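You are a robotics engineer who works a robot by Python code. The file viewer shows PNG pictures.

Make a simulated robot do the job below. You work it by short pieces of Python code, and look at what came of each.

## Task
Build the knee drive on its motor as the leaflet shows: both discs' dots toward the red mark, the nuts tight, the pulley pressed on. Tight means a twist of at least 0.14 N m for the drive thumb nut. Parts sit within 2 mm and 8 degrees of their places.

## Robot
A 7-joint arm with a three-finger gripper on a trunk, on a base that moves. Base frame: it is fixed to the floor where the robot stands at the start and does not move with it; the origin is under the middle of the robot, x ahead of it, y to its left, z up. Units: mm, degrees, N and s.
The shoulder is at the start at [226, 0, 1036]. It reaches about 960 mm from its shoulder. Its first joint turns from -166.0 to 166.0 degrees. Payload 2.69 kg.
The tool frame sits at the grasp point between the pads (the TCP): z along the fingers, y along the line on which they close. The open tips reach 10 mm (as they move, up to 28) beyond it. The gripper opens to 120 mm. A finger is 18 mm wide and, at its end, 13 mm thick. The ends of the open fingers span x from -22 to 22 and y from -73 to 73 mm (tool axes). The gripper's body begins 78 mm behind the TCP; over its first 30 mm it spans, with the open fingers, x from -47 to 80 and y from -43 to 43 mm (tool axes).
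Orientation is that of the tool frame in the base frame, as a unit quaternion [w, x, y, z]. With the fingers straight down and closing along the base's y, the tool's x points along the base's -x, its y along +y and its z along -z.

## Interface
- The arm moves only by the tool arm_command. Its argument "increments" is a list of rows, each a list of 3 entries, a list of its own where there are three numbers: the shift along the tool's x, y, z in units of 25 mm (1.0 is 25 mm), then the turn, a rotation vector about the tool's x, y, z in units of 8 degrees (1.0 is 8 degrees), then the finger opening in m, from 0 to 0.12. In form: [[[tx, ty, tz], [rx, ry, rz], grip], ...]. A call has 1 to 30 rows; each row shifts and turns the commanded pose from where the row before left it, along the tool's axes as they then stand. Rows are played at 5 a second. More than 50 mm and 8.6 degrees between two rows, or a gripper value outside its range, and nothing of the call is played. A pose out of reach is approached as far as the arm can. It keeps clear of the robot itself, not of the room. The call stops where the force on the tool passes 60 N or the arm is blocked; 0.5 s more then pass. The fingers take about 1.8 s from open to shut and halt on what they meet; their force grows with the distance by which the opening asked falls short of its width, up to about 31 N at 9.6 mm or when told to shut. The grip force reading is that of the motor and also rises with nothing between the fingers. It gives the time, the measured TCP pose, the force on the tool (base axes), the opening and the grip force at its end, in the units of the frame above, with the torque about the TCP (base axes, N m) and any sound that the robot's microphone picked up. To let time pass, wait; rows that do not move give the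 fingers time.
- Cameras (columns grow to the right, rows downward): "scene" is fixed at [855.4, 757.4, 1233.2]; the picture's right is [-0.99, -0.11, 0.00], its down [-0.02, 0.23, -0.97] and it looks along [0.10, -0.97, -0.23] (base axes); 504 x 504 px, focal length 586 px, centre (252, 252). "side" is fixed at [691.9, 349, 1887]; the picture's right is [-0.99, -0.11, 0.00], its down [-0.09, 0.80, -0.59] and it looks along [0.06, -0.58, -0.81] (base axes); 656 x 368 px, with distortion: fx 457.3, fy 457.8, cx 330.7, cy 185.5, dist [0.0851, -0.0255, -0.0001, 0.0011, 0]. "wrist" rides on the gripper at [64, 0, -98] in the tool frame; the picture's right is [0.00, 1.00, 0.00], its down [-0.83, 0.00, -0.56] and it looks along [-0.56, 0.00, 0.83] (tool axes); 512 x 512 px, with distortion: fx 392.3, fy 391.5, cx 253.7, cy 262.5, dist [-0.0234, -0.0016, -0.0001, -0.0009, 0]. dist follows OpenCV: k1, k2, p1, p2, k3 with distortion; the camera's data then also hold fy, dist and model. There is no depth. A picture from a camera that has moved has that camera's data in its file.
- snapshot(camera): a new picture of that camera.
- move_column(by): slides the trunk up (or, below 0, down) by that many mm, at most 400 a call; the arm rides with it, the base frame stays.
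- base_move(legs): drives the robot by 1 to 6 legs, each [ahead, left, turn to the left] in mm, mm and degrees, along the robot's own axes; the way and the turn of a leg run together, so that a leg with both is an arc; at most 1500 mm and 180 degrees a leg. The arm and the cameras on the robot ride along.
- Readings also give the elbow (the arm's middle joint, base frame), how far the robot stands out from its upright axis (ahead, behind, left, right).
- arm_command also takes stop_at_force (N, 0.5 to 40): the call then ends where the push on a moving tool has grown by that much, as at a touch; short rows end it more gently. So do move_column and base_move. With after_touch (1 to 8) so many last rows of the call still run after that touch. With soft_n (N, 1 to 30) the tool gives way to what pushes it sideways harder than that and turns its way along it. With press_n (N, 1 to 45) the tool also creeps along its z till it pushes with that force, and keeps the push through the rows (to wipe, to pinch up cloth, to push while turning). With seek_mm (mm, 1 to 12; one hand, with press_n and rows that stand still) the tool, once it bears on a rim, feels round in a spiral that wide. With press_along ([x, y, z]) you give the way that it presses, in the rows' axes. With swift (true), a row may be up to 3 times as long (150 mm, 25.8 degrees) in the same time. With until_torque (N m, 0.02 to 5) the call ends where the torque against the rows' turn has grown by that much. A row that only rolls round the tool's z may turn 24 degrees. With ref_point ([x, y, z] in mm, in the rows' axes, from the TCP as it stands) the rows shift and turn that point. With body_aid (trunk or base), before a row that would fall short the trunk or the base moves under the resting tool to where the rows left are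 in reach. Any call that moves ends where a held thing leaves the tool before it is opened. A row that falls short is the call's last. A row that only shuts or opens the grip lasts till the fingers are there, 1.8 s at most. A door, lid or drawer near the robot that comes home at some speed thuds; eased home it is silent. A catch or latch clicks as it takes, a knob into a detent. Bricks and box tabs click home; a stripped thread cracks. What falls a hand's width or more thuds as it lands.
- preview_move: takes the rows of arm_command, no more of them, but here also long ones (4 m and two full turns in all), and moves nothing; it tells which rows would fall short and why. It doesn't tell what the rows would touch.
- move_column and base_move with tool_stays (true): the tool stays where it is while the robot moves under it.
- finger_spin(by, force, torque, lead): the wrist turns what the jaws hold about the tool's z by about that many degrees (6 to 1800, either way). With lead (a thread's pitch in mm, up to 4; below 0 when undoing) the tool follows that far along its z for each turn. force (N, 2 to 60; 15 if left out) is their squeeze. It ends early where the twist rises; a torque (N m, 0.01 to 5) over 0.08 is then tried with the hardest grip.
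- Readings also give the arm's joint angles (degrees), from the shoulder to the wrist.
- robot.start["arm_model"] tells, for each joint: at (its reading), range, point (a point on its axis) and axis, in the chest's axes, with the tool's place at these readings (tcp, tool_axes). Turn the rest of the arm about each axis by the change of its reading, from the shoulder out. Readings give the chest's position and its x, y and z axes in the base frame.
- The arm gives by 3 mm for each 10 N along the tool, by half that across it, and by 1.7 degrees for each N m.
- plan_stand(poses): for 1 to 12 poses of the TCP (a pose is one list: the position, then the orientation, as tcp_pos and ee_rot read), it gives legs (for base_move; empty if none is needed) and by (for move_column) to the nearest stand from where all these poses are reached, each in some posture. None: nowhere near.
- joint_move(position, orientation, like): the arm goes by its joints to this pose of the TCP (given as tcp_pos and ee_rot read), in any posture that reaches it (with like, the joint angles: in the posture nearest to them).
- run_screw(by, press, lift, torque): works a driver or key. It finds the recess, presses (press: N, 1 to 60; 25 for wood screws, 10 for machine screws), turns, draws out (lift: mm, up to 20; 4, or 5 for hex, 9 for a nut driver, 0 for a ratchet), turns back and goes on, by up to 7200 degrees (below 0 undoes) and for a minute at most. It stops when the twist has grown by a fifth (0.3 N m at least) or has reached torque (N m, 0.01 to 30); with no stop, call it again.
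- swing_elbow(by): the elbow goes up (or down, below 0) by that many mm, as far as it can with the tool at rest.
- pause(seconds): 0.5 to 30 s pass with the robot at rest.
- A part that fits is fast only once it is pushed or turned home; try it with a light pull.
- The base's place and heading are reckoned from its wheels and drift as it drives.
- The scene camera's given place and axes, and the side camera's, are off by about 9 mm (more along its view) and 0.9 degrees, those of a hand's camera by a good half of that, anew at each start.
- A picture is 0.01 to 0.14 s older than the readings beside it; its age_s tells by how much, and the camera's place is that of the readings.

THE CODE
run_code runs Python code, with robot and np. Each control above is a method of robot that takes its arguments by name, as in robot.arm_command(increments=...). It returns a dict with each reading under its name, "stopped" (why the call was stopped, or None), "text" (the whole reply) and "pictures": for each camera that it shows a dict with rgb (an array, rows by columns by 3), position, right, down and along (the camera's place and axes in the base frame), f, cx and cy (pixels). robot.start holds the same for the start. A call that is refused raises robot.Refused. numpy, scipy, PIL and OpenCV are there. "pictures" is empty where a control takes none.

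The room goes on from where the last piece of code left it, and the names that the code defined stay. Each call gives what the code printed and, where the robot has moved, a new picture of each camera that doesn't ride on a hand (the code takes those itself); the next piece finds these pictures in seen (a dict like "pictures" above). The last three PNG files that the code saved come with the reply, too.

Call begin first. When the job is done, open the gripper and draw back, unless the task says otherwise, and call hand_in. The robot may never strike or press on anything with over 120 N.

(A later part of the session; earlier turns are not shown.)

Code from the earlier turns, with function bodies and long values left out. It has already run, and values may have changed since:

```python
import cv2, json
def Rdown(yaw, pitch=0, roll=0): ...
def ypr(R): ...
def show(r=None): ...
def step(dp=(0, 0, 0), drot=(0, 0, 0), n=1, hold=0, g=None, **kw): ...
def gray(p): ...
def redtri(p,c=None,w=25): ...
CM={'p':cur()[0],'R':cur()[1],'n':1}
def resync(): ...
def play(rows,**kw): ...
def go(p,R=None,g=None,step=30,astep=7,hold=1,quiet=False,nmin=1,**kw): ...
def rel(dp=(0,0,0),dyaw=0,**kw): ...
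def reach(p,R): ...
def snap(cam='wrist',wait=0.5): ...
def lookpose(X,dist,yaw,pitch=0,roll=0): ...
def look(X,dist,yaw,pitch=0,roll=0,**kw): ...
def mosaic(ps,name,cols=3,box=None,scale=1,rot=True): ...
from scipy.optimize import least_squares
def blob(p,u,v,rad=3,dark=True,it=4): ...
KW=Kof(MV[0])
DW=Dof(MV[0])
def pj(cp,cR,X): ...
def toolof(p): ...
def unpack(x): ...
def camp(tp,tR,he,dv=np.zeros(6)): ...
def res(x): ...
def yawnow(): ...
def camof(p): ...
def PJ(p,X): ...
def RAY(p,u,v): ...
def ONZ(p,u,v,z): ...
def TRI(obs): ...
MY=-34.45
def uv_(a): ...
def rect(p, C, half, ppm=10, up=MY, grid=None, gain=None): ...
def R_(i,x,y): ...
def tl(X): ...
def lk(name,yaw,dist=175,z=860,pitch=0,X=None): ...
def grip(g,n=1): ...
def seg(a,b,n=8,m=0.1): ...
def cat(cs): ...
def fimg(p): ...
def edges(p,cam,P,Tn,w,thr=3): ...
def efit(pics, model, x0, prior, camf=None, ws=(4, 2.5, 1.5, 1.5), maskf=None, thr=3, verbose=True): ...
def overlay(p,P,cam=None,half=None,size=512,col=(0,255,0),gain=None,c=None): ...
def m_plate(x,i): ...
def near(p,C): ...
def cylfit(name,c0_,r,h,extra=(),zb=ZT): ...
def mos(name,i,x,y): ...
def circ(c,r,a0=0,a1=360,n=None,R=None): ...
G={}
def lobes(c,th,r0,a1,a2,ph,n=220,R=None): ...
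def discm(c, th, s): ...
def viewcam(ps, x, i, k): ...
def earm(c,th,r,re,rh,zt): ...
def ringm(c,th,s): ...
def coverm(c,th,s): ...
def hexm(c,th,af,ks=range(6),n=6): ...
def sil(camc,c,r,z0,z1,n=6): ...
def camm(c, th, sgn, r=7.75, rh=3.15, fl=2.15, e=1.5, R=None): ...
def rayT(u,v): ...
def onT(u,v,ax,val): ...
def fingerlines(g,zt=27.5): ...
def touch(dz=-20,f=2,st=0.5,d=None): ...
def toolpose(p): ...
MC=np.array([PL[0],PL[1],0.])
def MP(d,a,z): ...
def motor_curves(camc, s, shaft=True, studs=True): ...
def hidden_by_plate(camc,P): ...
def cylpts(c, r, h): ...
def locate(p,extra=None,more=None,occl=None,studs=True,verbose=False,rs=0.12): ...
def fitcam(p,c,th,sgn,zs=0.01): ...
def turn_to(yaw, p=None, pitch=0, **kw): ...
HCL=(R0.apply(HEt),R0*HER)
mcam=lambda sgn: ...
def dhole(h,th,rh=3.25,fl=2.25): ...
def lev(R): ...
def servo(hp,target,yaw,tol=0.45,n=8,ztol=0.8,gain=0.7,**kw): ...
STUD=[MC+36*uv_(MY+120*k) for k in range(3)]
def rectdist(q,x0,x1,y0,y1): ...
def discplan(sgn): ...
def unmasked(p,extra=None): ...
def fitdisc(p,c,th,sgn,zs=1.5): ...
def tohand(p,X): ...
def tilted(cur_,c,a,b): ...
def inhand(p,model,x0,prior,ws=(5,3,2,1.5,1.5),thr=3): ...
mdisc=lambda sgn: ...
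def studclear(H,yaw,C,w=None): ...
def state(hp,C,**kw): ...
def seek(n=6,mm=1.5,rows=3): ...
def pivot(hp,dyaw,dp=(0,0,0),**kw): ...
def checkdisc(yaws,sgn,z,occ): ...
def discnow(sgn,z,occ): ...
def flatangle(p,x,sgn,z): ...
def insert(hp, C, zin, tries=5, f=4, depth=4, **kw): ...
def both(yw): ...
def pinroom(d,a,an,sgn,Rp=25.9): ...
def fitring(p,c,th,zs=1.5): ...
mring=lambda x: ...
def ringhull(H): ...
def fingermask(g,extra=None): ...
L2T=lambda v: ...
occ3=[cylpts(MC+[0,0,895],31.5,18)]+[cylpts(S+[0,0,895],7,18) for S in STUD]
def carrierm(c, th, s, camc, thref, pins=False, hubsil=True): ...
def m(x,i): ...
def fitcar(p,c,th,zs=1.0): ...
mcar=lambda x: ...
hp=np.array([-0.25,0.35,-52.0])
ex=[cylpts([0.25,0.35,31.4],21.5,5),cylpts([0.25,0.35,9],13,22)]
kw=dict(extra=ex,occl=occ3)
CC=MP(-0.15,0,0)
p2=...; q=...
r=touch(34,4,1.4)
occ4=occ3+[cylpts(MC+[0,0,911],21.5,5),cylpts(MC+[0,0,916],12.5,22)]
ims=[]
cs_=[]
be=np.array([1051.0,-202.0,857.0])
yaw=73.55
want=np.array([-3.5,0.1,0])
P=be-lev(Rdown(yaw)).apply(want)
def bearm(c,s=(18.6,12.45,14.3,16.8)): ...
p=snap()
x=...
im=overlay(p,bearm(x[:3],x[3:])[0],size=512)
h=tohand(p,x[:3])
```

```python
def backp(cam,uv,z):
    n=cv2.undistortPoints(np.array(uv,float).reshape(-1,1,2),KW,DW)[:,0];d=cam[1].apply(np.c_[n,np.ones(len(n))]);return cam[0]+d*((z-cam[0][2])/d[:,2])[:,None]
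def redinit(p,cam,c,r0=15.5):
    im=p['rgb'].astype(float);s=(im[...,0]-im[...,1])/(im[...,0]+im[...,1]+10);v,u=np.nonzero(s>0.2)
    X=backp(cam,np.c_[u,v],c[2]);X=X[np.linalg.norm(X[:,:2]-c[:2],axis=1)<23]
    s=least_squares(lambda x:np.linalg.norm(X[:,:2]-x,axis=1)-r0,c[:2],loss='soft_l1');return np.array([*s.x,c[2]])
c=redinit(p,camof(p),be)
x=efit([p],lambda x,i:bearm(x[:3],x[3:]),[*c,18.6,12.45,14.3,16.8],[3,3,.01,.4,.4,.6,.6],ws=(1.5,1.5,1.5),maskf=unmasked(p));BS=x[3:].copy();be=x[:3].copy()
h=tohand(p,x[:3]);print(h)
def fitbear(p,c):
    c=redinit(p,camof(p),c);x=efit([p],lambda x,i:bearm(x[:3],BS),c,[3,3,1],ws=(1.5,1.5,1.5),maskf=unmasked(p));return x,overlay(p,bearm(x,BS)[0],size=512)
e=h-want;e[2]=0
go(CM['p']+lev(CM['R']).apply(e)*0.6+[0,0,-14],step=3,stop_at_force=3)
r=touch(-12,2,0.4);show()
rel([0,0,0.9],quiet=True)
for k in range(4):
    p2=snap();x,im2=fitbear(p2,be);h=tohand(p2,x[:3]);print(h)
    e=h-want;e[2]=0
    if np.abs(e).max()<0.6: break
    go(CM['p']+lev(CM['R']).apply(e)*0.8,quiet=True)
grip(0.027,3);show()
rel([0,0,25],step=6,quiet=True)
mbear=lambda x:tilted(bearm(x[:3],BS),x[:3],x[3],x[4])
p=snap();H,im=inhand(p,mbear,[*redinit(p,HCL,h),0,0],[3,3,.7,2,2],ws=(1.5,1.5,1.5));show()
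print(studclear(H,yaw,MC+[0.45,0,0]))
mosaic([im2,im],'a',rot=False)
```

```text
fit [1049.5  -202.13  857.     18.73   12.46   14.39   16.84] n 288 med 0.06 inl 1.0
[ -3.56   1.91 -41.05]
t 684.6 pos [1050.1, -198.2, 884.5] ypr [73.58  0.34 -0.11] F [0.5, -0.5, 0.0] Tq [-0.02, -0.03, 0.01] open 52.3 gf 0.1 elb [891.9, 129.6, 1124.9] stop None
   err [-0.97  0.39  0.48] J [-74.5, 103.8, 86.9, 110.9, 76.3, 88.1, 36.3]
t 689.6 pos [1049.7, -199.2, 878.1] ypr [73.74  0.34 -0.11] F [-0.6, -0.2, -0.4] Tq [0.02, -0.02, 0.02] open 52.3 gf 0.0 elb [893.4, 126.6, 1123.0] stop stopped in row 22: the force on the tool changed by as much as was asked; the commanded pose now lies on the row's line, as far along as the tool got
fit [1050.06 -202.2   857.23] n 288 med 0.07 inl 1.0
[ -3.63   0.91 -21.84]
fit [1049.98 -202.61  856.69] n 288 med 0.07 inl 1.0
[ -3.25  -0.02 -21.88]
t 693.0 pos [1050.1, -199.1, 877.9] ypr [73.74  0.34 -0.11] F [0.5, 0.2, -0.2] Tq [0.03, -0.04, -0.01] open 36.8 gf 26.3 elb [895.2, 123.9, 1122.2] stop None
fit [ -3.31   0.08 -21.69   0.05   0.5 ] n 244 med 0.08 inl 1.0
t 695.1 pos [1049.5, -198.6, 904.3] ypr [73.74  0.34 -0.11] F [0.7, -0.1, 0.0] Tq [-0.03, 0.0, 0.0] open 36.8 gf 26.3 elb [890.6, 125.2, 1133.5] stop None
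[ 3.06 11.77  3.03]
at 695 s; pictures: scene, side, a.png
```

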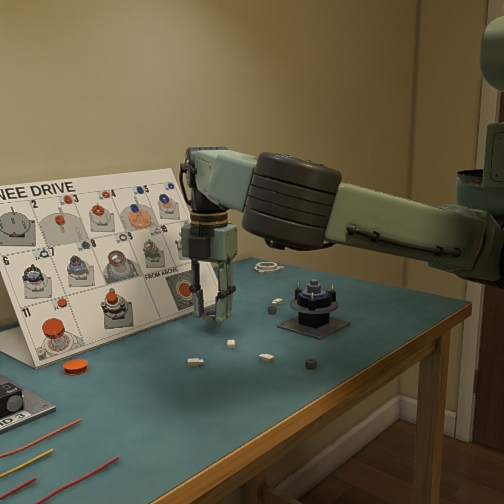

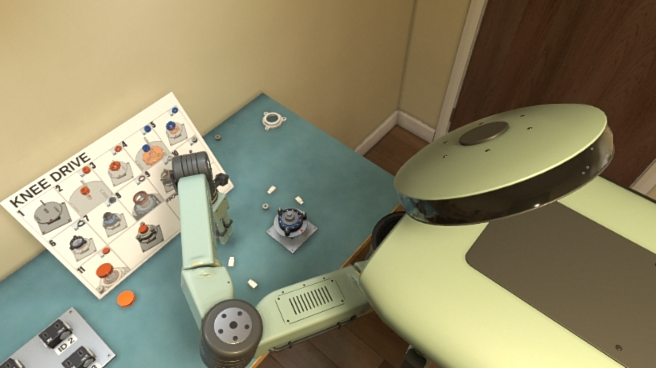

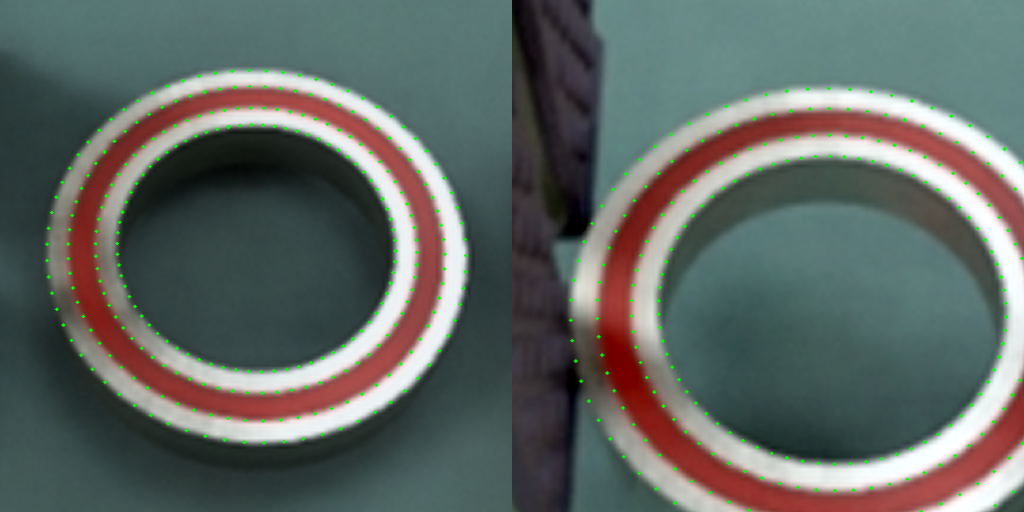

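```python
hp=np.array([-3.3,0.08,-28.7]);ex=[cylpts([3.3,0.08,21.7],19,7)];kw=dict(extra=ex,occl=occ4);CB=MC+[0.45,0,0]
rel([0,0,76],step=15,quiet=True)
P=CB-lev(Rdown(yaw)).apply([hp[0],hp[1],0])
turn_to(yaw,[P[0],P[1],980],step=20)
p,tp,tR=servo(hp,CB+[0,0,941],yaw,tol=0.8,n=3,ztol=2,**kw)
p,tp,tR=servo(hp,CB+[0,0,931.3],yaw,tol=0.5,n=6,gain=0.6,**kw)
r=touch(-5,3,0.3);show()
p2,q=insert(hp,CB,927.8,tries=4,f=3,**kw)
H2,im=inhand(p2,mbear,H,[3,3,.7,2,2],ws=(1.5,1.5,1.5))
mosaic([p,p2],'a',cols=2,box=(106,50,376,320),scale=2.8)
```

```text
t 699.3 pos [873.3, -236.0, 981.1] ypr [73.74 -0.34  0.11] F [0.7, 0.8, 0.2] Tq [0.0, -0.02, 0.04] open 36.8 gf 26.8 elb [871.0, 125.3, 1180.1] stop None
   err [0.69 1.93 1.1 ] J [-76.3, 111.4, 65.6, 131.9, 58.0, 92.2, 11.8]
  servo e [ -0.87  -1.05 -10.49] yaw -0.09 tilt [-0.39  0.08] F [0.1, 0.1, 0.2] cmd-true [-0.82 -0.84  0.06]
  servo e [0.34 0.52 0.39] yaw 0.46 tilt [0.02 0.35] F [0.8, -0.3, -0.4] cmd-true [-0.57 -0.2   0.4 ]
  servo e [0.17 0.46 0.57] yaw -0.04 tilt [ 0.21 -0.16] F [0.0, 0.1, -1.2] cmd-true [-0.28  0.17  0.74]
  servo e [ 0.19  0.48 -9.13] yaw -0.04 tilt [ 0.2  -0.16] F [-0.2, -0.7, 0.6] cmd-true [-0.26  0.18  0.74]
  servo e [ 0.23 -0.63 -0.34] yaw -0.05 tilt [ 0.18 -0.13] F [0.1, -0.2, -0.2] cmd-true [-0.13 -0.35  0.39]
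  servo e [ 0.18 -0.6  -0.39] yaw -0.05 tilt [ 0.19 -0.1 ] F [-0.3, 0.4, 0.6] cmd-true [-0.15 -0.53  0.21]
  servo e [ 0.22  0.31 -0.45] yaw -0.06 tilt [ 0.17 -0.21] F [0.4, -0.2, -0.6] cmd-true [ 0.07 -0.03 -0.1 ]
t 709.4 pos [872.6, -238.9, 958.2] ypr [73.65  0.53 -0.25] F [0.1, 0.8, 0.0] Tq [0.02, 0.0, 0.02] open 36.8 gf 26.7 elb [877.2, 122.4, 1173.8] stop stopped in row 14: the force on the tool changed by as much as was asked; the commanded pose now lies on the row's line, as far along as the tool got
  at [  0.74  -1.3  928.7 ] ypr [73.6   0.14 -0.21] F [0.0, -0.6, -0.1] cmd-true [-0.9   0.95  0.79]
  at [ -0.6    1.   925.47] ypr [73.59  0.13 -0.26] F [-0.2, 0.4, -0.9] cmd-true [-0.28 -0.33  0.66]
fit [ -3.2    0.06 -21.97  -0.09  -0.05] n 239 med 0.12 inl 0.94
at 714 s; pictures: scene, side, a.png
```

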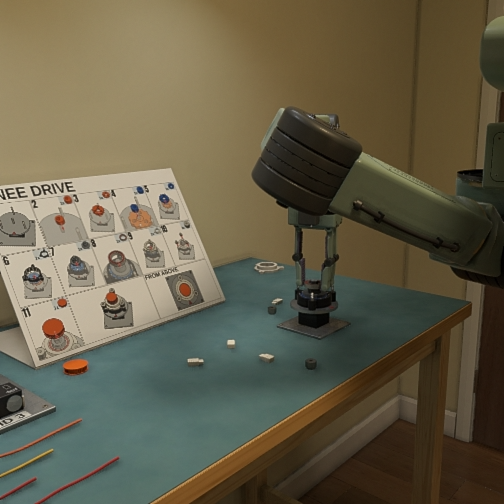

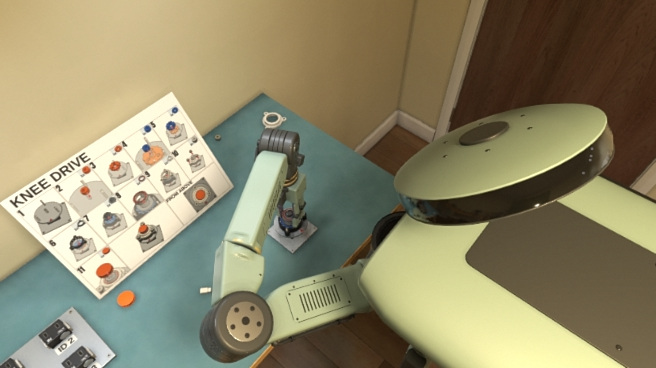

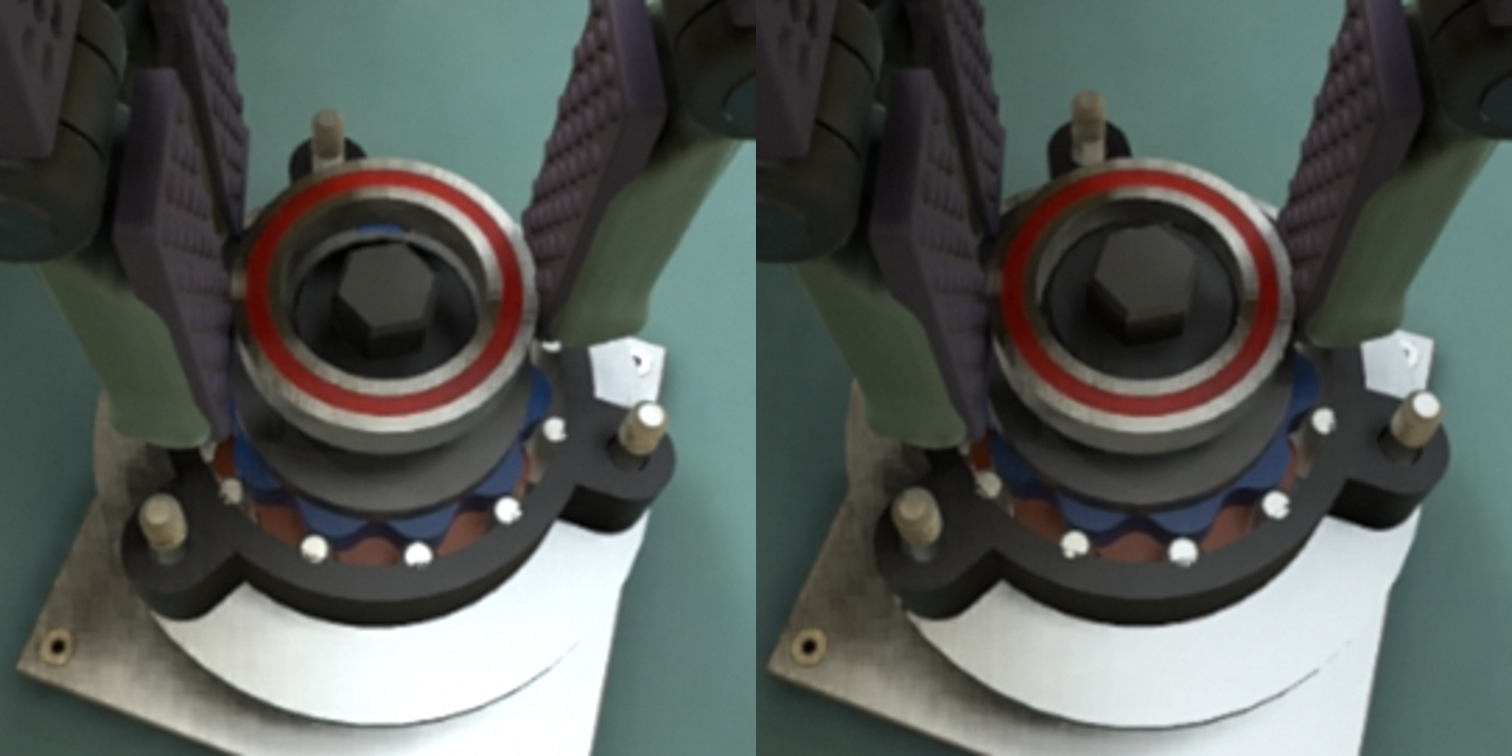

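```python
rel([0.1,-0.6,0],quiet=True)
r=touch(-8,5,0.5);show()
p,tp,tR=servo(hp,MC+[0,0,916.8],yaw,tol=0.36,n=8,gain=0.5,ztol=0.7,**kw)
print(tp+lev(tR).apply(hp)-MC)
```

```text
t 718.1 pos [871.0, -238.8, 948.6] ypr [73.74  0.07 -0.48] F [0.6, -0.2, 0.2] Tq [0.06, 0.01, -0.01] open 36.8 gf 26.6 elb [878.9, 123.3, 1171.5] stop None
  servo e [ 0.2   0.13 -1.96] yaw -0.06 tilt [-0.2  -0.44] F [1.0, -0.1, -0.2] cmd-true [-0.22 -0.12 -0.27]
  servo e [ 0.32 -0.03  0.13] yaw -0.03 tilt [0.07 0.22] F [-0.2, -0.7, -0.5] cmd-true [-0.22 -0.06  0.6 ]
[ -0.32   0.03 916.67]
at 720 s; pictures: scene, side
```

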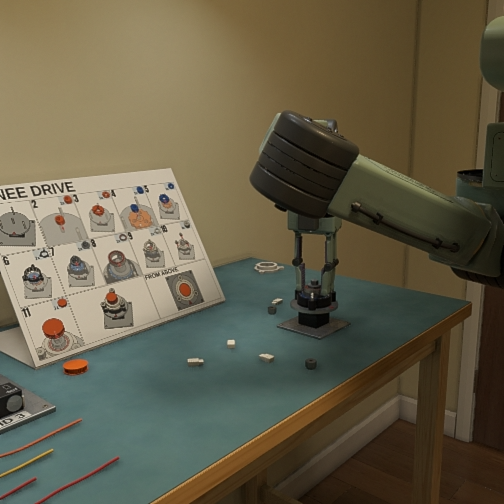

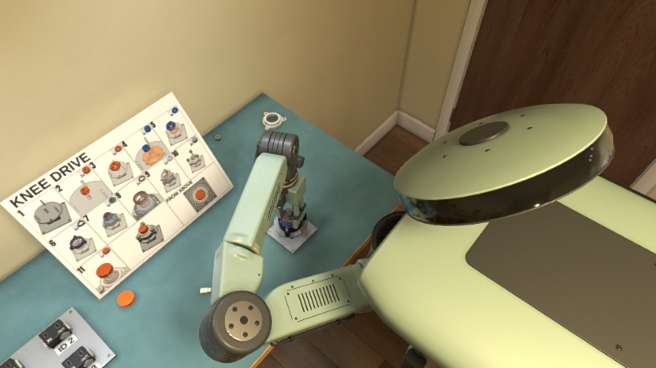

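```python
grip(0.044,2);r=touch(36,4,1.4);show()
occ5=occ4+[cylpts(MC+[0,0,916],19,7)]
ims=[];Bs=[]
for yw in (80,-20):
    P,R=lookpose(MC+[0,0,920],180,yw);turn_to(yw,P,g=0.1)
    p=snap();locate(p,occl=occ5)
    x,im=fitbear(p,MC+[0,0,922.7]);print('  bearing',x[:3]-MC);ims.append(im);Bs.append(x)
mosaic(ims,'a',cols=2,rot=False)
```

```text
t 726.0 pos [872.5, -236.2, 980.7] ypr [73.74  0.37  0.3 ] F [0.6, 1.0, -0.2] Tq [0.01, 0.02, -0.04] open 44.0 gf 0.1 elb [881.6, 119.1, 1164.0] stop None
t 727.0 pos [864.2, -274.4, 971.2] ypr [80.18 -0.01  0.16] F [-0.1, 0.7, -0.3] Tq [-0.03, -0.03, -0.01] open 99.9 gf 1.3 elb [903.9, 82.1, 1174.3] stop None
   err [-0.69  2.21 -0.38] J [-67.2, 110.2, 68.1, 130.1, 60.5, 92.7, -1.3]
fit [ 870.92 -240.51  921.51] n 243 med 0.09 inl 0.88
  bearing [ -0.23   0.56 921.51]
t 731.2 pos [837.5, -229.8, 972.6] ypr [-19.92   0.15  -0.21] F [-0.2, 0.3, 0.3] Tq [0.04, 0.0, 0.01] open 99.9 gf 0.1 elb [897.9, 120.9, 1124.7] stop None
   err [ 0.25 -1.07  1.02] J [-72.1, 101.5, 60.2, 138.0, 59.9, 99.9, 94.7]
fit [ 871.5  -241.56  921.61] n 248 med 0.09 inl 0.94
  bearing [  0.35  -0.49 921.61]
at 732 s; pictures: scene, side, a.png
```

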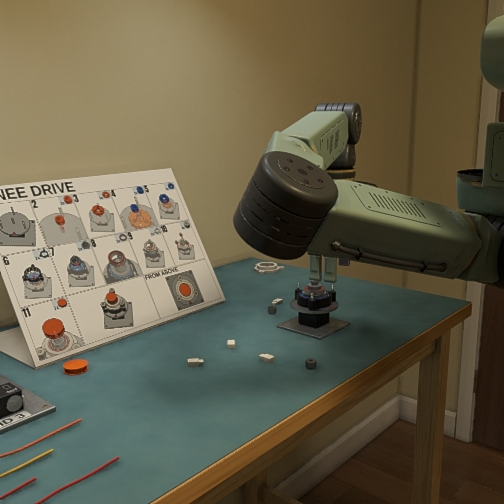

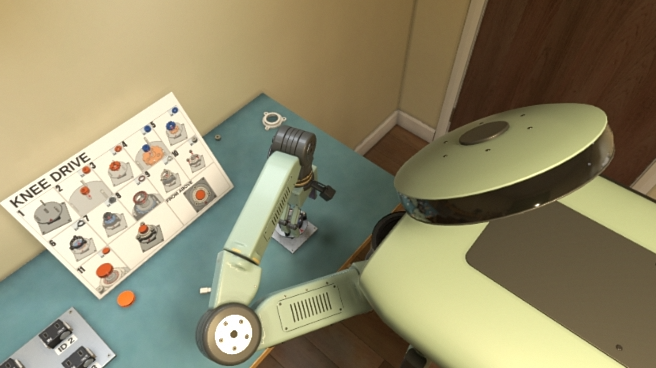

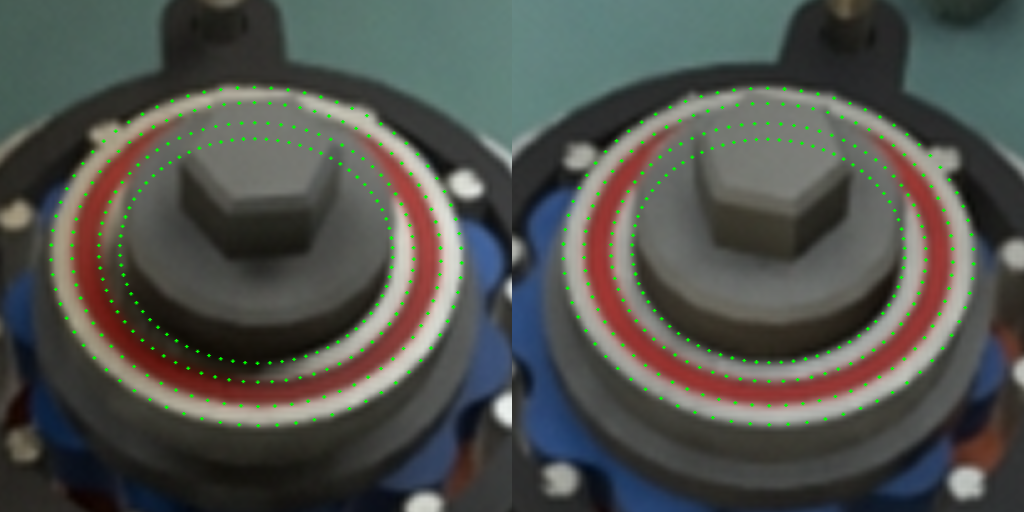

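```python
CVS=G['cover'][4:11]*36.03/G['cover'][4];print(CVS)
def fitcover(p,c,th,zs=1.5):
    m=lambda x,i:coverm(x[:3],x[3],CVS)
    x=efit([p],m,[*c,th],[3,3,zs,5],ws=(5,3,2,1.5),maskf=unmasked(p));return x,overlay(p,m(x,0)[0],size=640,gain=.9)
cv_=np.array([993.0,-625.7,855.3]);cth=74.12;yaw=44.12
want=np.array([0,5.8,0]);P=cv_-lev(Rdown(yaw)).apply(want)
rel([0,0,10],quiet=True)
turn_to(yaw,[P[0],P[1],975],g=0.088)
go([P[0],P[1],898],step=15)
p=snap();x,im=fitcover(p,cv_,cth);h=tohand(p,x[:3]);print(h,x[3]-ypr(toolpose(p)[1])[0])
e=h-want;e[2]=0
go(CM['p']+lev(CM['R']).apply(e)*0.7+[0,0,-12],g=0.081,step=2,stop_at_force=3)
p2=snap();x,im2=fitcover(p2,cv_,cth);h=tohand(p2,x[:3]);an=(x[3]-ypr(toolpose(p2)[1])[0]);print(h,an)
mosaic([im,im2],'a',rot=False)
```

```text
[36.03  6.59  2.75 31.11  8.04 18.77 25.05]
t 736.1 pos [996.6, -630.2, 974.2] ypr [43.94 -0.11  0.04] F [0.4, -0.5, 0.2] Tq [0.02, -0.02, -0.01] open 88.0 gf 0.1 elb [875.9, -294.5, 1144.2] stop None
   err [-0.44 -0.34 -0.8 ] J [-0.1, 107.2, 95.1, 41.7, 74.7, 99.4, 60.5]
t 737.6 pos [999.0, -631.3, 898.8] ypr [43.79 -0.04 -0.11] F [0.5, -0.2, -0.4] Tq [-0.02, -0.02, -0.01] open 88.0 gf 0.1 elb [895.0, -284.2, 1107.6] stop None
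   err [ 1.96 -1.44  0.8 ] J [-2.8, 101.8, 96.8, 48.2, 76.7, 92.9, 57.6]
fit [ 992.84 -624.76  855.43   74.04] n 280 med 0.1 inl 0.96
[  1.22   8.19 -42.84] 30.273780383588182
t 739.9 pos [996.8, -629.8, 888.7] ypr [43.79 -0.11  0.04] F [-0.5, 0.3, -0.1] Tq [-0.02, -0.02, 0.0] open 80.6 gf 0.0 elb [896.1, -282.4, 1105.9] stop None
   err [-0.08 -1.45  2.54] J [-3.5, 101.8, 98.5, 50.0, 75.5, 91.1, 56.9]
fit [ 993.96 -624.18  855.63   74.06] n 283 med 0.1 inl 0.98
[  1.78   5.89 -32.18] 30.25486164690804
at 740 s; pictures: scene, side, a.png
```

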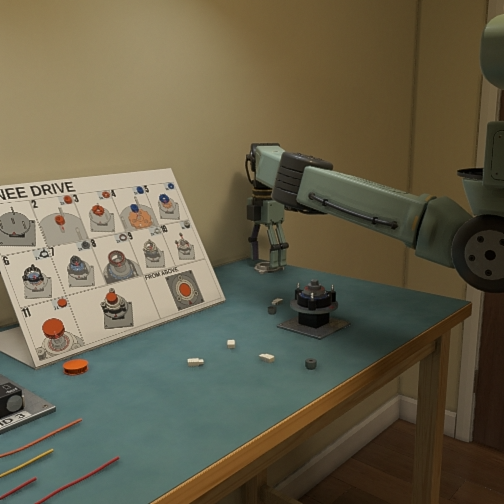

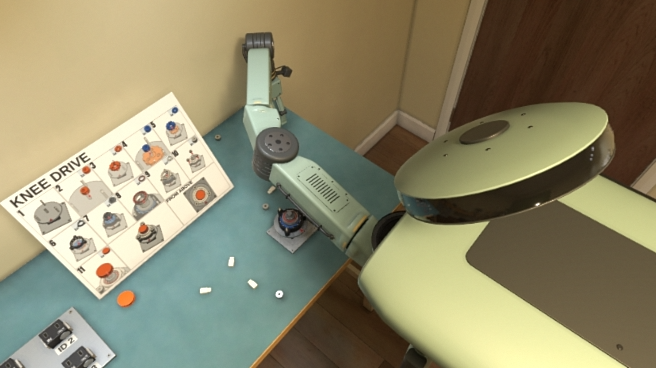

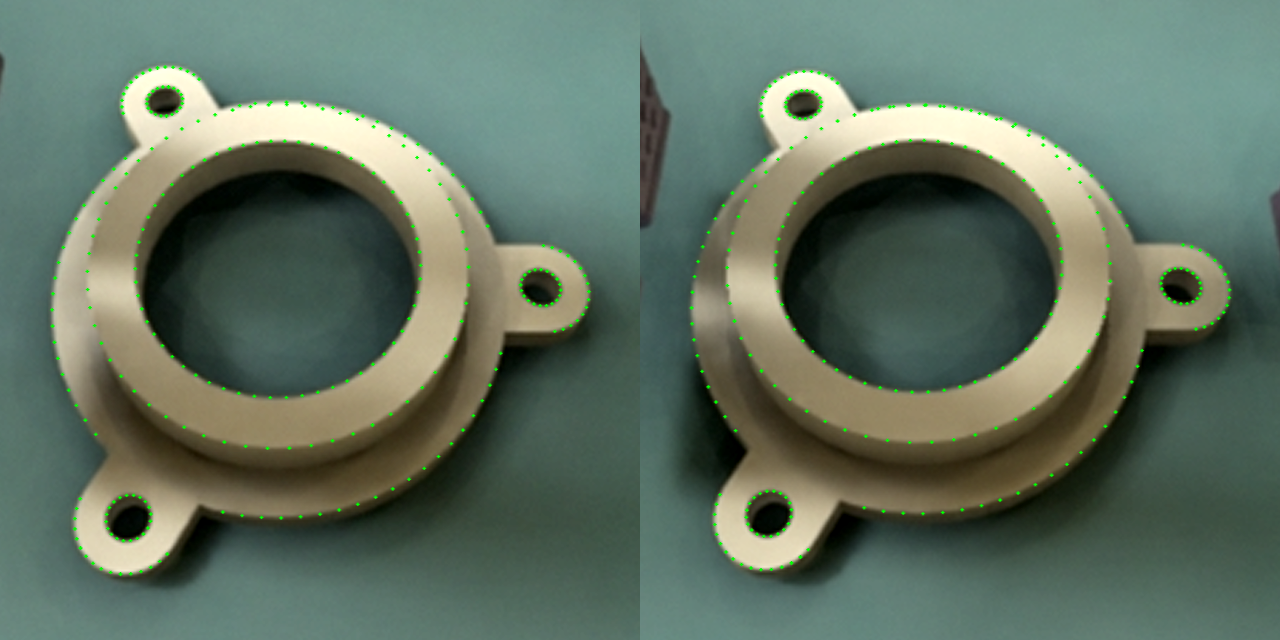

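```python
e=h-want;e[2]=0
go(CM['p']+lev(CM['R']).apply(e)*0.8+[0,0,-4],step=2,stop_at_force=3,quiet=True)
r=touch(-12,2,0.4);show()
p2=snap();x,im2=fitcover(p2,cv_,cth);print(tohand(p2,x[:3]))
rel([0,0,1.4],quiet=True)
for k in range(4):
    p2=snap();x,im2=fitcover(p2,cv_,cth);h=tohand(p2,x[:3]);an=(x[3]-ypr(toolpose(p2)[1])[0]);print(h,an)
    e=h-want;e[2]=0
    if np.abs(e).max()<0.7: break
    go(CM['p']+lev(CM['R']).apply(e)*0.8,quiet=True)
grip(0.065,3);show()
rel([0,0,25],step=6,quiet=True)
mcov=lambda x:tilted(coverm(x[:3],x[3],CVS),x[:3],x[4],x[5])
p=snap();H,im=inhand(p,mcov,[*h,an,0,0],[3,3,1,5,2,2]);show()
mosaic([im],'a',rot=False)
```

```text
t 747.7 pos [997.0, -628.9, 874.0] ypr [43.79 -0.11  0.04] F [0.3, -0.7, 0.5] Tq [0.0, -0.04, 0.03] open 80.6 gf 0.1 elb [900.0, -281.5, 1101.1] stop stopped in row 29: the force on the tool changed by as much as was asked; the commanded pose now lies on the row's line, as far along as the tool got
fit [ 993.94 -624.2   855.48   74.06] n 271 med 0.12 inl 0.97
[  0.91   5.64 -19.6 ]
fit [ 994.41 -624.17  855.8    74.19] n 267 med 0.11 inl 0.96
[  0.79   5.65 -18.82] 30.28999432826472
fit [ 993.55 -624.6   855.9    74.21] n 270 med 0.12 inl 0.96
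[  0.02   6.26 -18.82] 30.266080760656898
t 752.1 pos [997.9, -629.2, 874.7] ypr [44.05  0.04  0.11] F [0.3, -0.1, 2.5] Tq [0.08, 0.06, -0.01] open 72.3 gf 20.6 elb [897.2, -280.4, 1101.7] stop None
fit [  0.06   6.31 -19.57  30.35   0.01  -0.11] n 244 med 0.15 inl 0.94
t 753.9 pos [998.5, -627.4, 900.0] ypr [43.79 -0.11  0.04] F [-0.2, 0.1, 0.6] Tq [-0.01, -0.03, -0.03] open 72.3 gf 20.4 elb [897.2, -279.0, 1111.5] stop None
at 754 s; pictures: scene, side, a.png
```

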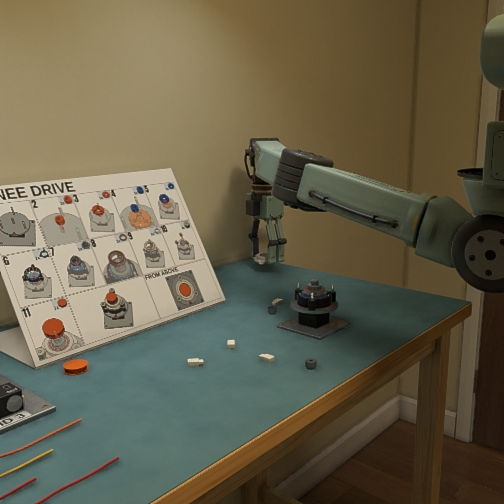

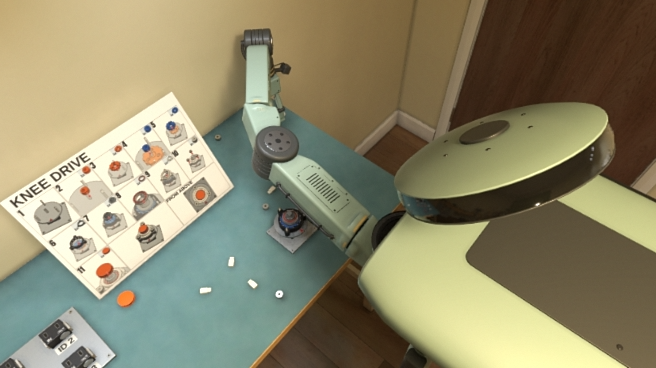

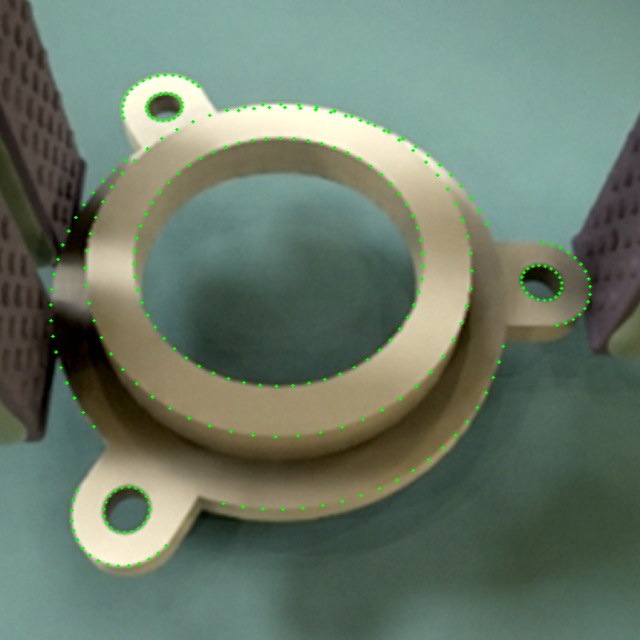

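```python
yaw=85.55-H[3];hp=np.array([H[0],H[1],H[2]-5])
ex=[cylpts(L2T(H[:3]),31.5,5),cylpts(L2T(H[:3]+[0,0,8]),25.5,8)]+[cylpts(L2T(H[:3]+36*uv_(H[3]+120*k)),7,5) for k in range(3)]
kw=dict(extra=ex,occl=occ5)
rel([0,0,78],step=15,quiet=True)
P=MC-lev(Rdown(yaw)).apply([hp[0],hp[1],0])
turn_to(yaw,[P[0],P[1],976],step=20)
p,tp,tR=servo(hp,MC+[0,0,942],yaw,tol=0.8,n=3,ztol=2,**kw)
H2,im=inhand(p,mcov,H,[3,3,1,5,2,2])
p,tp,tR=servo(hp,MC+[0,0,926.4],yaw,tol=0.5,n=6,gain=0.6,**kw)
r=touch(-5,3,0.3);show()
p2,q=insert(hp,MC,922.8,tries=4,f=3,**kw)
H2,im=inhand(p2,mcov,H,[3,3,1,5,2,2])
mosaic([p,p2],'a',cols=2,box=(86,30,406,350),scale=2.4)
```

```text
t 760.5 pos [875.3, -243.6, 975.2] ypr [55.64  0.1  -0.05] F [0.2, -0.5, 0.1] Tq [0.0, 0.0, 0.0] open 72.3 gf 20.0 elb [887.1, 116.5, 1168.3] stop None
   err [-1.    1.13 -0.8 ] J [-73.2, 108.4, 66.1, 131.3, 60.5, 94.5, 27.7]
  servo e [ 0.6  -0.96 -9.42] yaw -0.34 tilt [-0.22 -0.09] F [0.6, 0.6, -0.9] cmd-true [ 0.35 -0.87 -0.16]
  servo e [1.26 0.65 0.94] yaw 0.22 tilt [-0.27 -0.06] F [-0.1, -0.4, 0.5] cmd-true [ 1.01 -0.2   0.73]
  servo e [ 0.31  0.51 -0.12] yaw 0.17 tilt [-0.2 -0.1] F [-0.1, -0.5, 0.3] cmd-true [0.92 0.09 0.32]
fit [  0.05   6.31 -19.55  30.33   0.04  -0.06] n 242 med 0.13 inl 0.94
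  servo e [  0.29   0.53 -15.65] yaw 0.17 tilt [-0.2  -0.07] F [-0.1, 0.5, -0.4] cmd-true [0.89 0.12 0.39]
  servo e [-1.54  0.26  0.64] yaw 0.22 tilt [-0.32 -0.12] F [-0.3, 0.1, 0.3] cmd-true [-0.64  0.23  0.94]
  servo e [-0.48  0.22  0.58] yaw 0.19 tilt [0.08 0.19] F [0.6, 0.4, 0.2] cmd-true [-0.4   0.3   1.07]
  servo e [ 0.44  0.34 -0.31] yaw 0.12 tilt [0.05 0.26] F [-0.6, 0.3, 0.1] cmd-true [-0.01  0.51  0.68]
  servo e [-0.59  0.21 -0.14] yaw 0.18 tilt [0.04 0.23] F [0.1, 0.2, -0.6] cmd-true [-0.83  0.67  0.43]
  servo e [ 0.43  0.33 -0.09] yaw 0.13 tilt [0.05 0.23] F [-0.2, -0.1, -0.4] cmd-true [-0.15  0.9   0.46]
t 772.4 pos [874.4, -244.3, 950.4] ypr [55.03  0.41  0.3 ] F [-0.2, 0.6, -0.5] Tq [-0.01, -0.01, -0.01] open 72.3 gf 20.1 elb [893.4, 116.2, 1156.4] stop stopped in row 11: the force on the tool changed by as much as was asked; the commanded pose now lies on the row's line, as far along as the tool got
  at [ -1.07  -0.04 925.74] ypr [55.01  0.08  0.24] F [0.7, -0.3, -0.5] cmd-true [0.49 0.63 0.12]
  at [  0.58  -0.11 921.8 ] ypr [55.03  0.01  0.21] F [0.2, -0.3, -0.7] cmd-true [-0.33  0.68  0.96]
fit [  0.05   6.31 -19.54  30.34  -0.01  -0.07] n 244 med 0.13 inl 0.92
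at 777 s; pictures: scene, side, a.png
```

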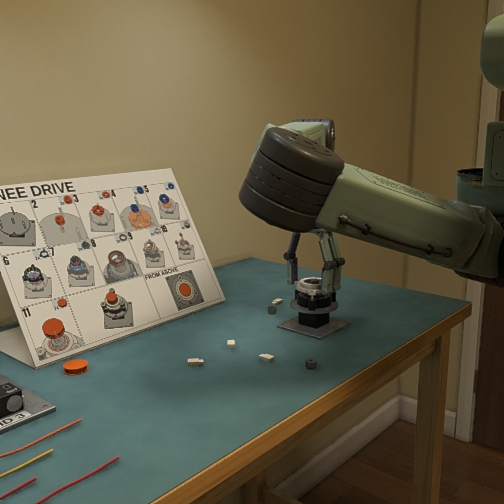

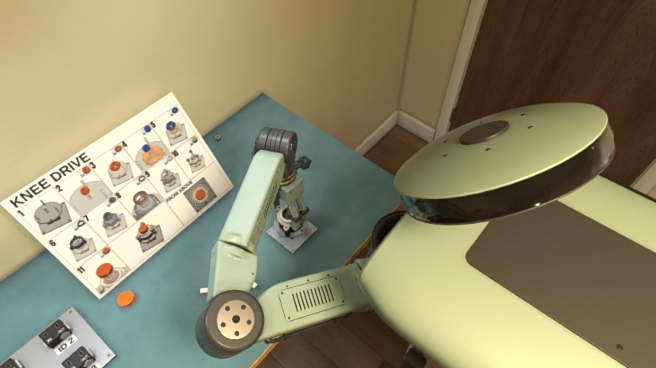

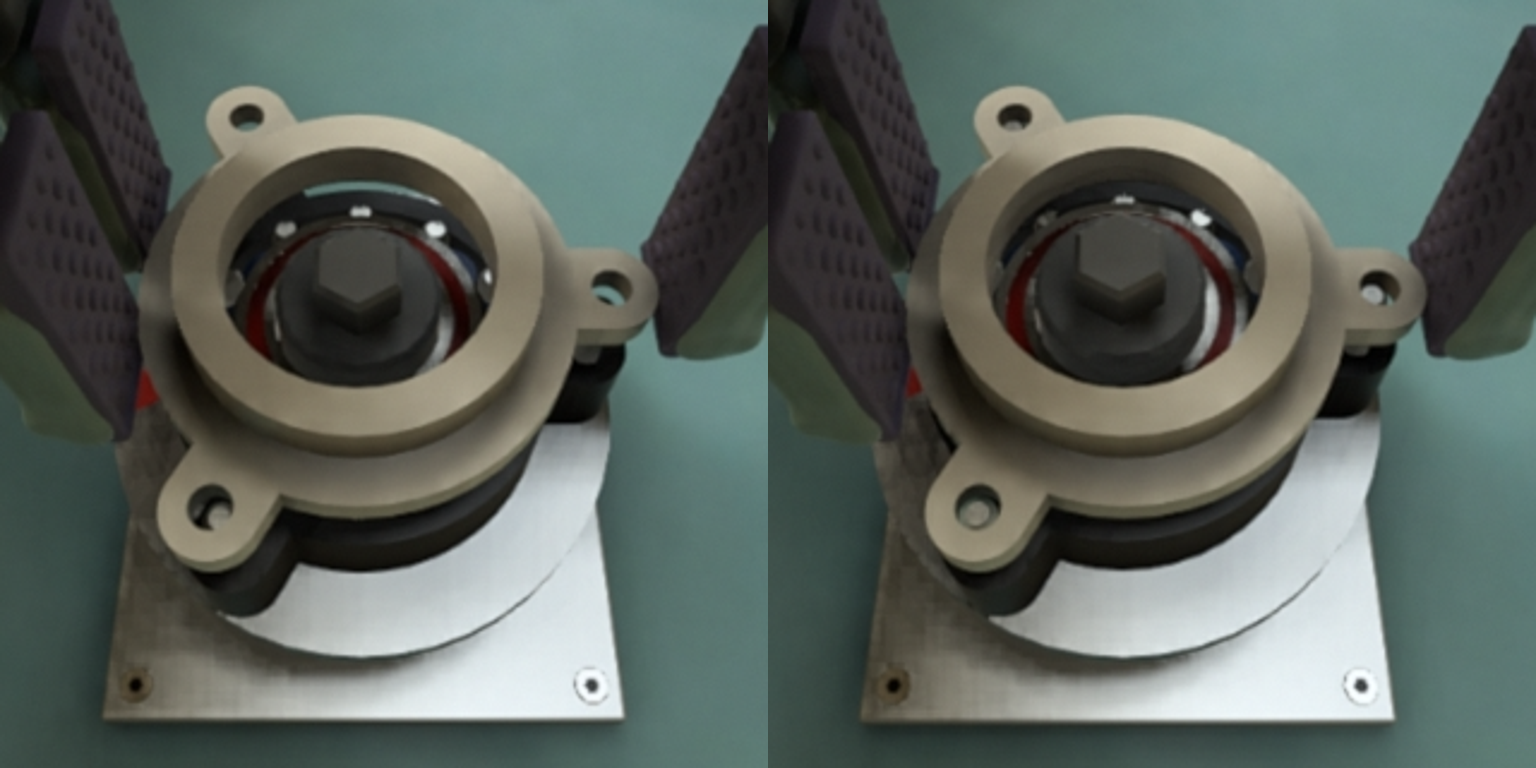

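```python
CB=MC+[-0.3,-0.2,0]
p,tp,tR=servo(hp,CB+[0,0,920.5],yaw,tol=0.4,n=5,gain=0.55,**kw)
r=touch(-11,4,0.4);show()
p2,q=state(hp,CB,**kw)
H2,im=inhand(p2,mcov,H,[3,3,1,5,2,2])
mosaic([p,p2],'a',cols=2,box=(86,30,406,350),scale=2.4)
```

```text
servo e [-0.89 -0.09 -1.27] yaw 0.17 tilt [0.   0.21] F [0.0, 0.0, 0.0] cmd-true [-0.35  0.68  0.98]
  servo e [-0.02 -0.8  -1.2 ] yaw 0.14 tilt [0.01 0.18] F [1.1, -0.3, -0.7] cmd-true [-0.06  0.13  0.55]
  servo e [ 0.1  -0.61  0.25] yaw 0.05 tilt [0.05 0.17] F [3.4, -0.8, 0.5] cmd-true [ 0.06 -0.13  1.34]
  servo e [0.   0.14 0.14] yaw 0.07 tilt [0.13 0.08] F [0.7, 0.6, 0.4] cmd-true [0.12 0.49 1.22]
t 786.6 pos [875.0, -243.5, 937.5] ypr [55.18  0.36  0.2 ] F [-0.9, 1.3, 0.8] Tq [0.03, 0.04, 0.01] open 72.3 gf 19.7 elb [890.0, 115.0, 1153.3] stop stopped in row 28: the force on the tool changed by as much as was asked; the commanded pose now lies on the row's line, as far along as the tool got
  at [  0.11  -0.11 912.58] ypr [55.21  0.21  0.14] F [1.4, 2.7, -1.0] cmd-true [0.   0.49 0.36]
fit [  0.1    6.31 -19.59  30.34  -0.08   0.07] n 229 med 0.14 inl 0.85
at 787 s; pictures: scene, side, a.png
```

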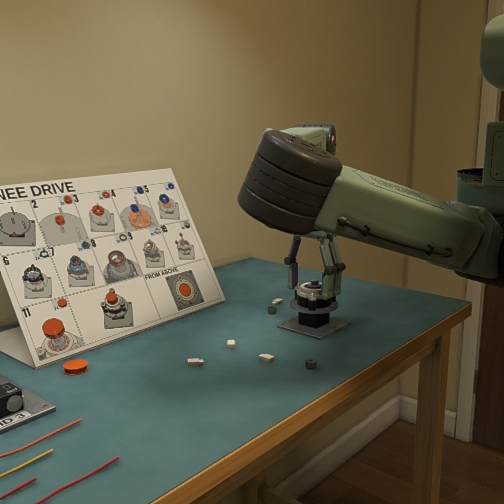

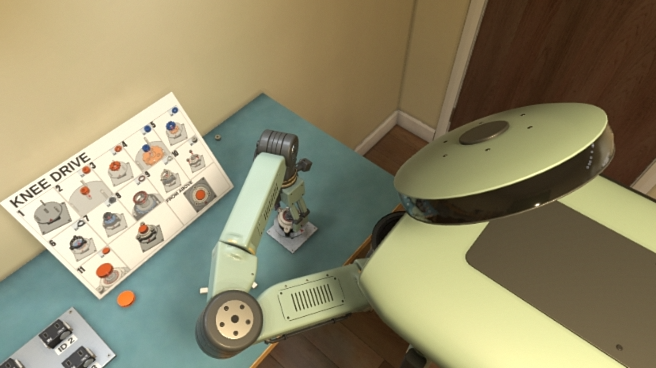

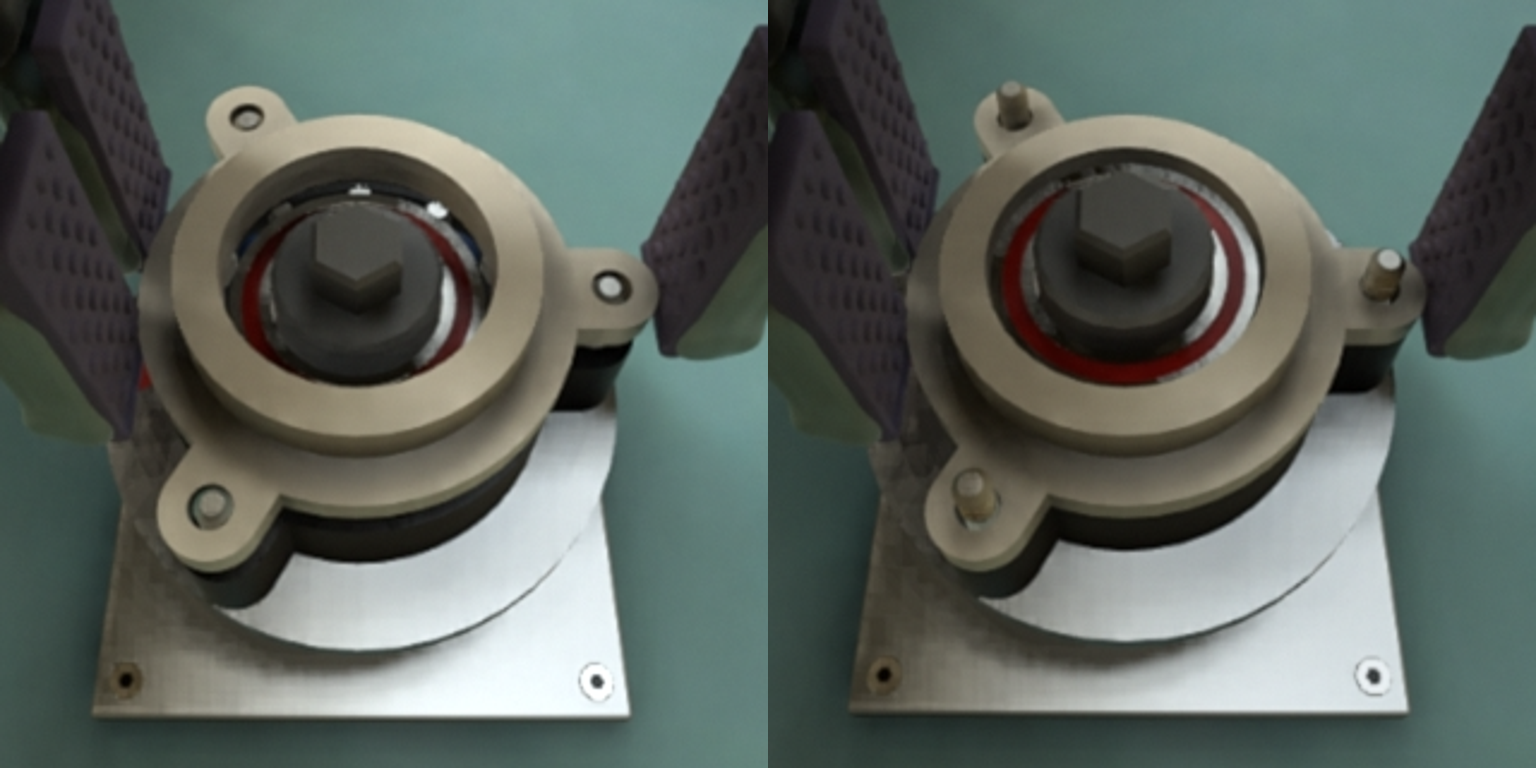

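```python
grip(0.083,2);r=touch(38,4,1.4);show()
occ6=occ5+[cylpts(MC+[0,0,912],31.5,5),cylpts(MC+[0,0,917],25.5,8)]+[cylpts(S+[0,0,912],7,5) for S in STUD]
ps=[]
for yw,pitch in ((116,0),(116,28),(-4,0),(-20,15)):
    P,R=lookpose(MC+[0,0,915],190 if pitch==0 else 225,yw,pitch);turn_to(yw,P,pitch=pitch,g=0.1)
    p=snap();locate(p,occl=occ6);ps.append(p)
m=lambda x,i:tilted(coverm(x[:3],x[3],x[6:]),x[:3],x[4],x[5])
x=efit(ps,m,[MC[0],MC[1],917,85.55,0,0,*CVS],[1,1,2,1,1,1]+[.3]*7,ws=(3,2,1.5));print(x[:3]-MC);CV=x
mosaic([overlay(p,m(x,0)[0][::3],size=700,gain=.8) for p in ps],'a',cols=2,rot=False)
```

```text
t 793.7 pos [874.9, -245.5, 976.4] ypr [55.18  0.62  0.19] F [1.0, 0.0, 0.8] Tq [0.04, -0.03, 0.05] open 83.6 gf 0.1 elb [890.0, 109.1, 1166.4] stop None
t 796.0 pos [888.4, -278.6, 976.8] ypr [115.89  -0.     0.  ] F [-0.4, 0.1, 0.2] Tq [0.01, 0.05, -0.02] open 99.6 gf 0.2 elb [898.5, 81.0, 1182.1] stop None
   err [-1.   -0.1   1.91] J [-67.5, 111.7, 69.9, 126.2, 60.8, 92.3, -32.6]
t 798.1 pos [912.0, -327.2, 966.4] ypr [116.16  28.     0.13] F [-0.2, 0.4, 0.4] Tq [0.01, 0.01, -0.03] open 99.6 gf 0.1 elb [935.7, -65.9, 1186.5] stop None
   err [-1.11 -0.09  1.52] J [-41.3, 114.5, 90.2, 100.0, 52.3, 110.4, -29.3]
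t 802.7 pos [829.5, -239.0, 975.3] ypr [-4.01  0.24 -0.22] F [-0.4, 0.2, 0.9] Tq [0.0, 0.02, -0.01] open 99.6 gf 0.1 elb [906.8, 104.0, 1129.6] stop None
   err [-0.11 -0.83  0.41] J [-69.7, 101.7, 59.8, 138.0, 59.7, 100.1, 76.2]
!! OUT OF REACH
t 804.2 pos [807.0, -221.7, 985.5] ypr [-14.5   10.23  -0.43] F [0.5, 0.1, -0.7] Tq [0.01, -0.01, 0.02] open 99.6 gf 0.0 elb [884.1, 125.4, 1151.4] stop None
   err [12.95 -8.69  0.37] J [-74.1, 104.9, 51.6, 146.8, 59.9, 97.7, 82.1]
fit [ 871.09 -241.39  916.75   85.62    0.1    -0.     36.01    6.56    2.84   31.07    7.93   18.81   25.02] n 1054 med 0.18 inl 0.84
[ -0.06  -0.32 916.75]
at 805 s; pictures: scene, side, a.png
```

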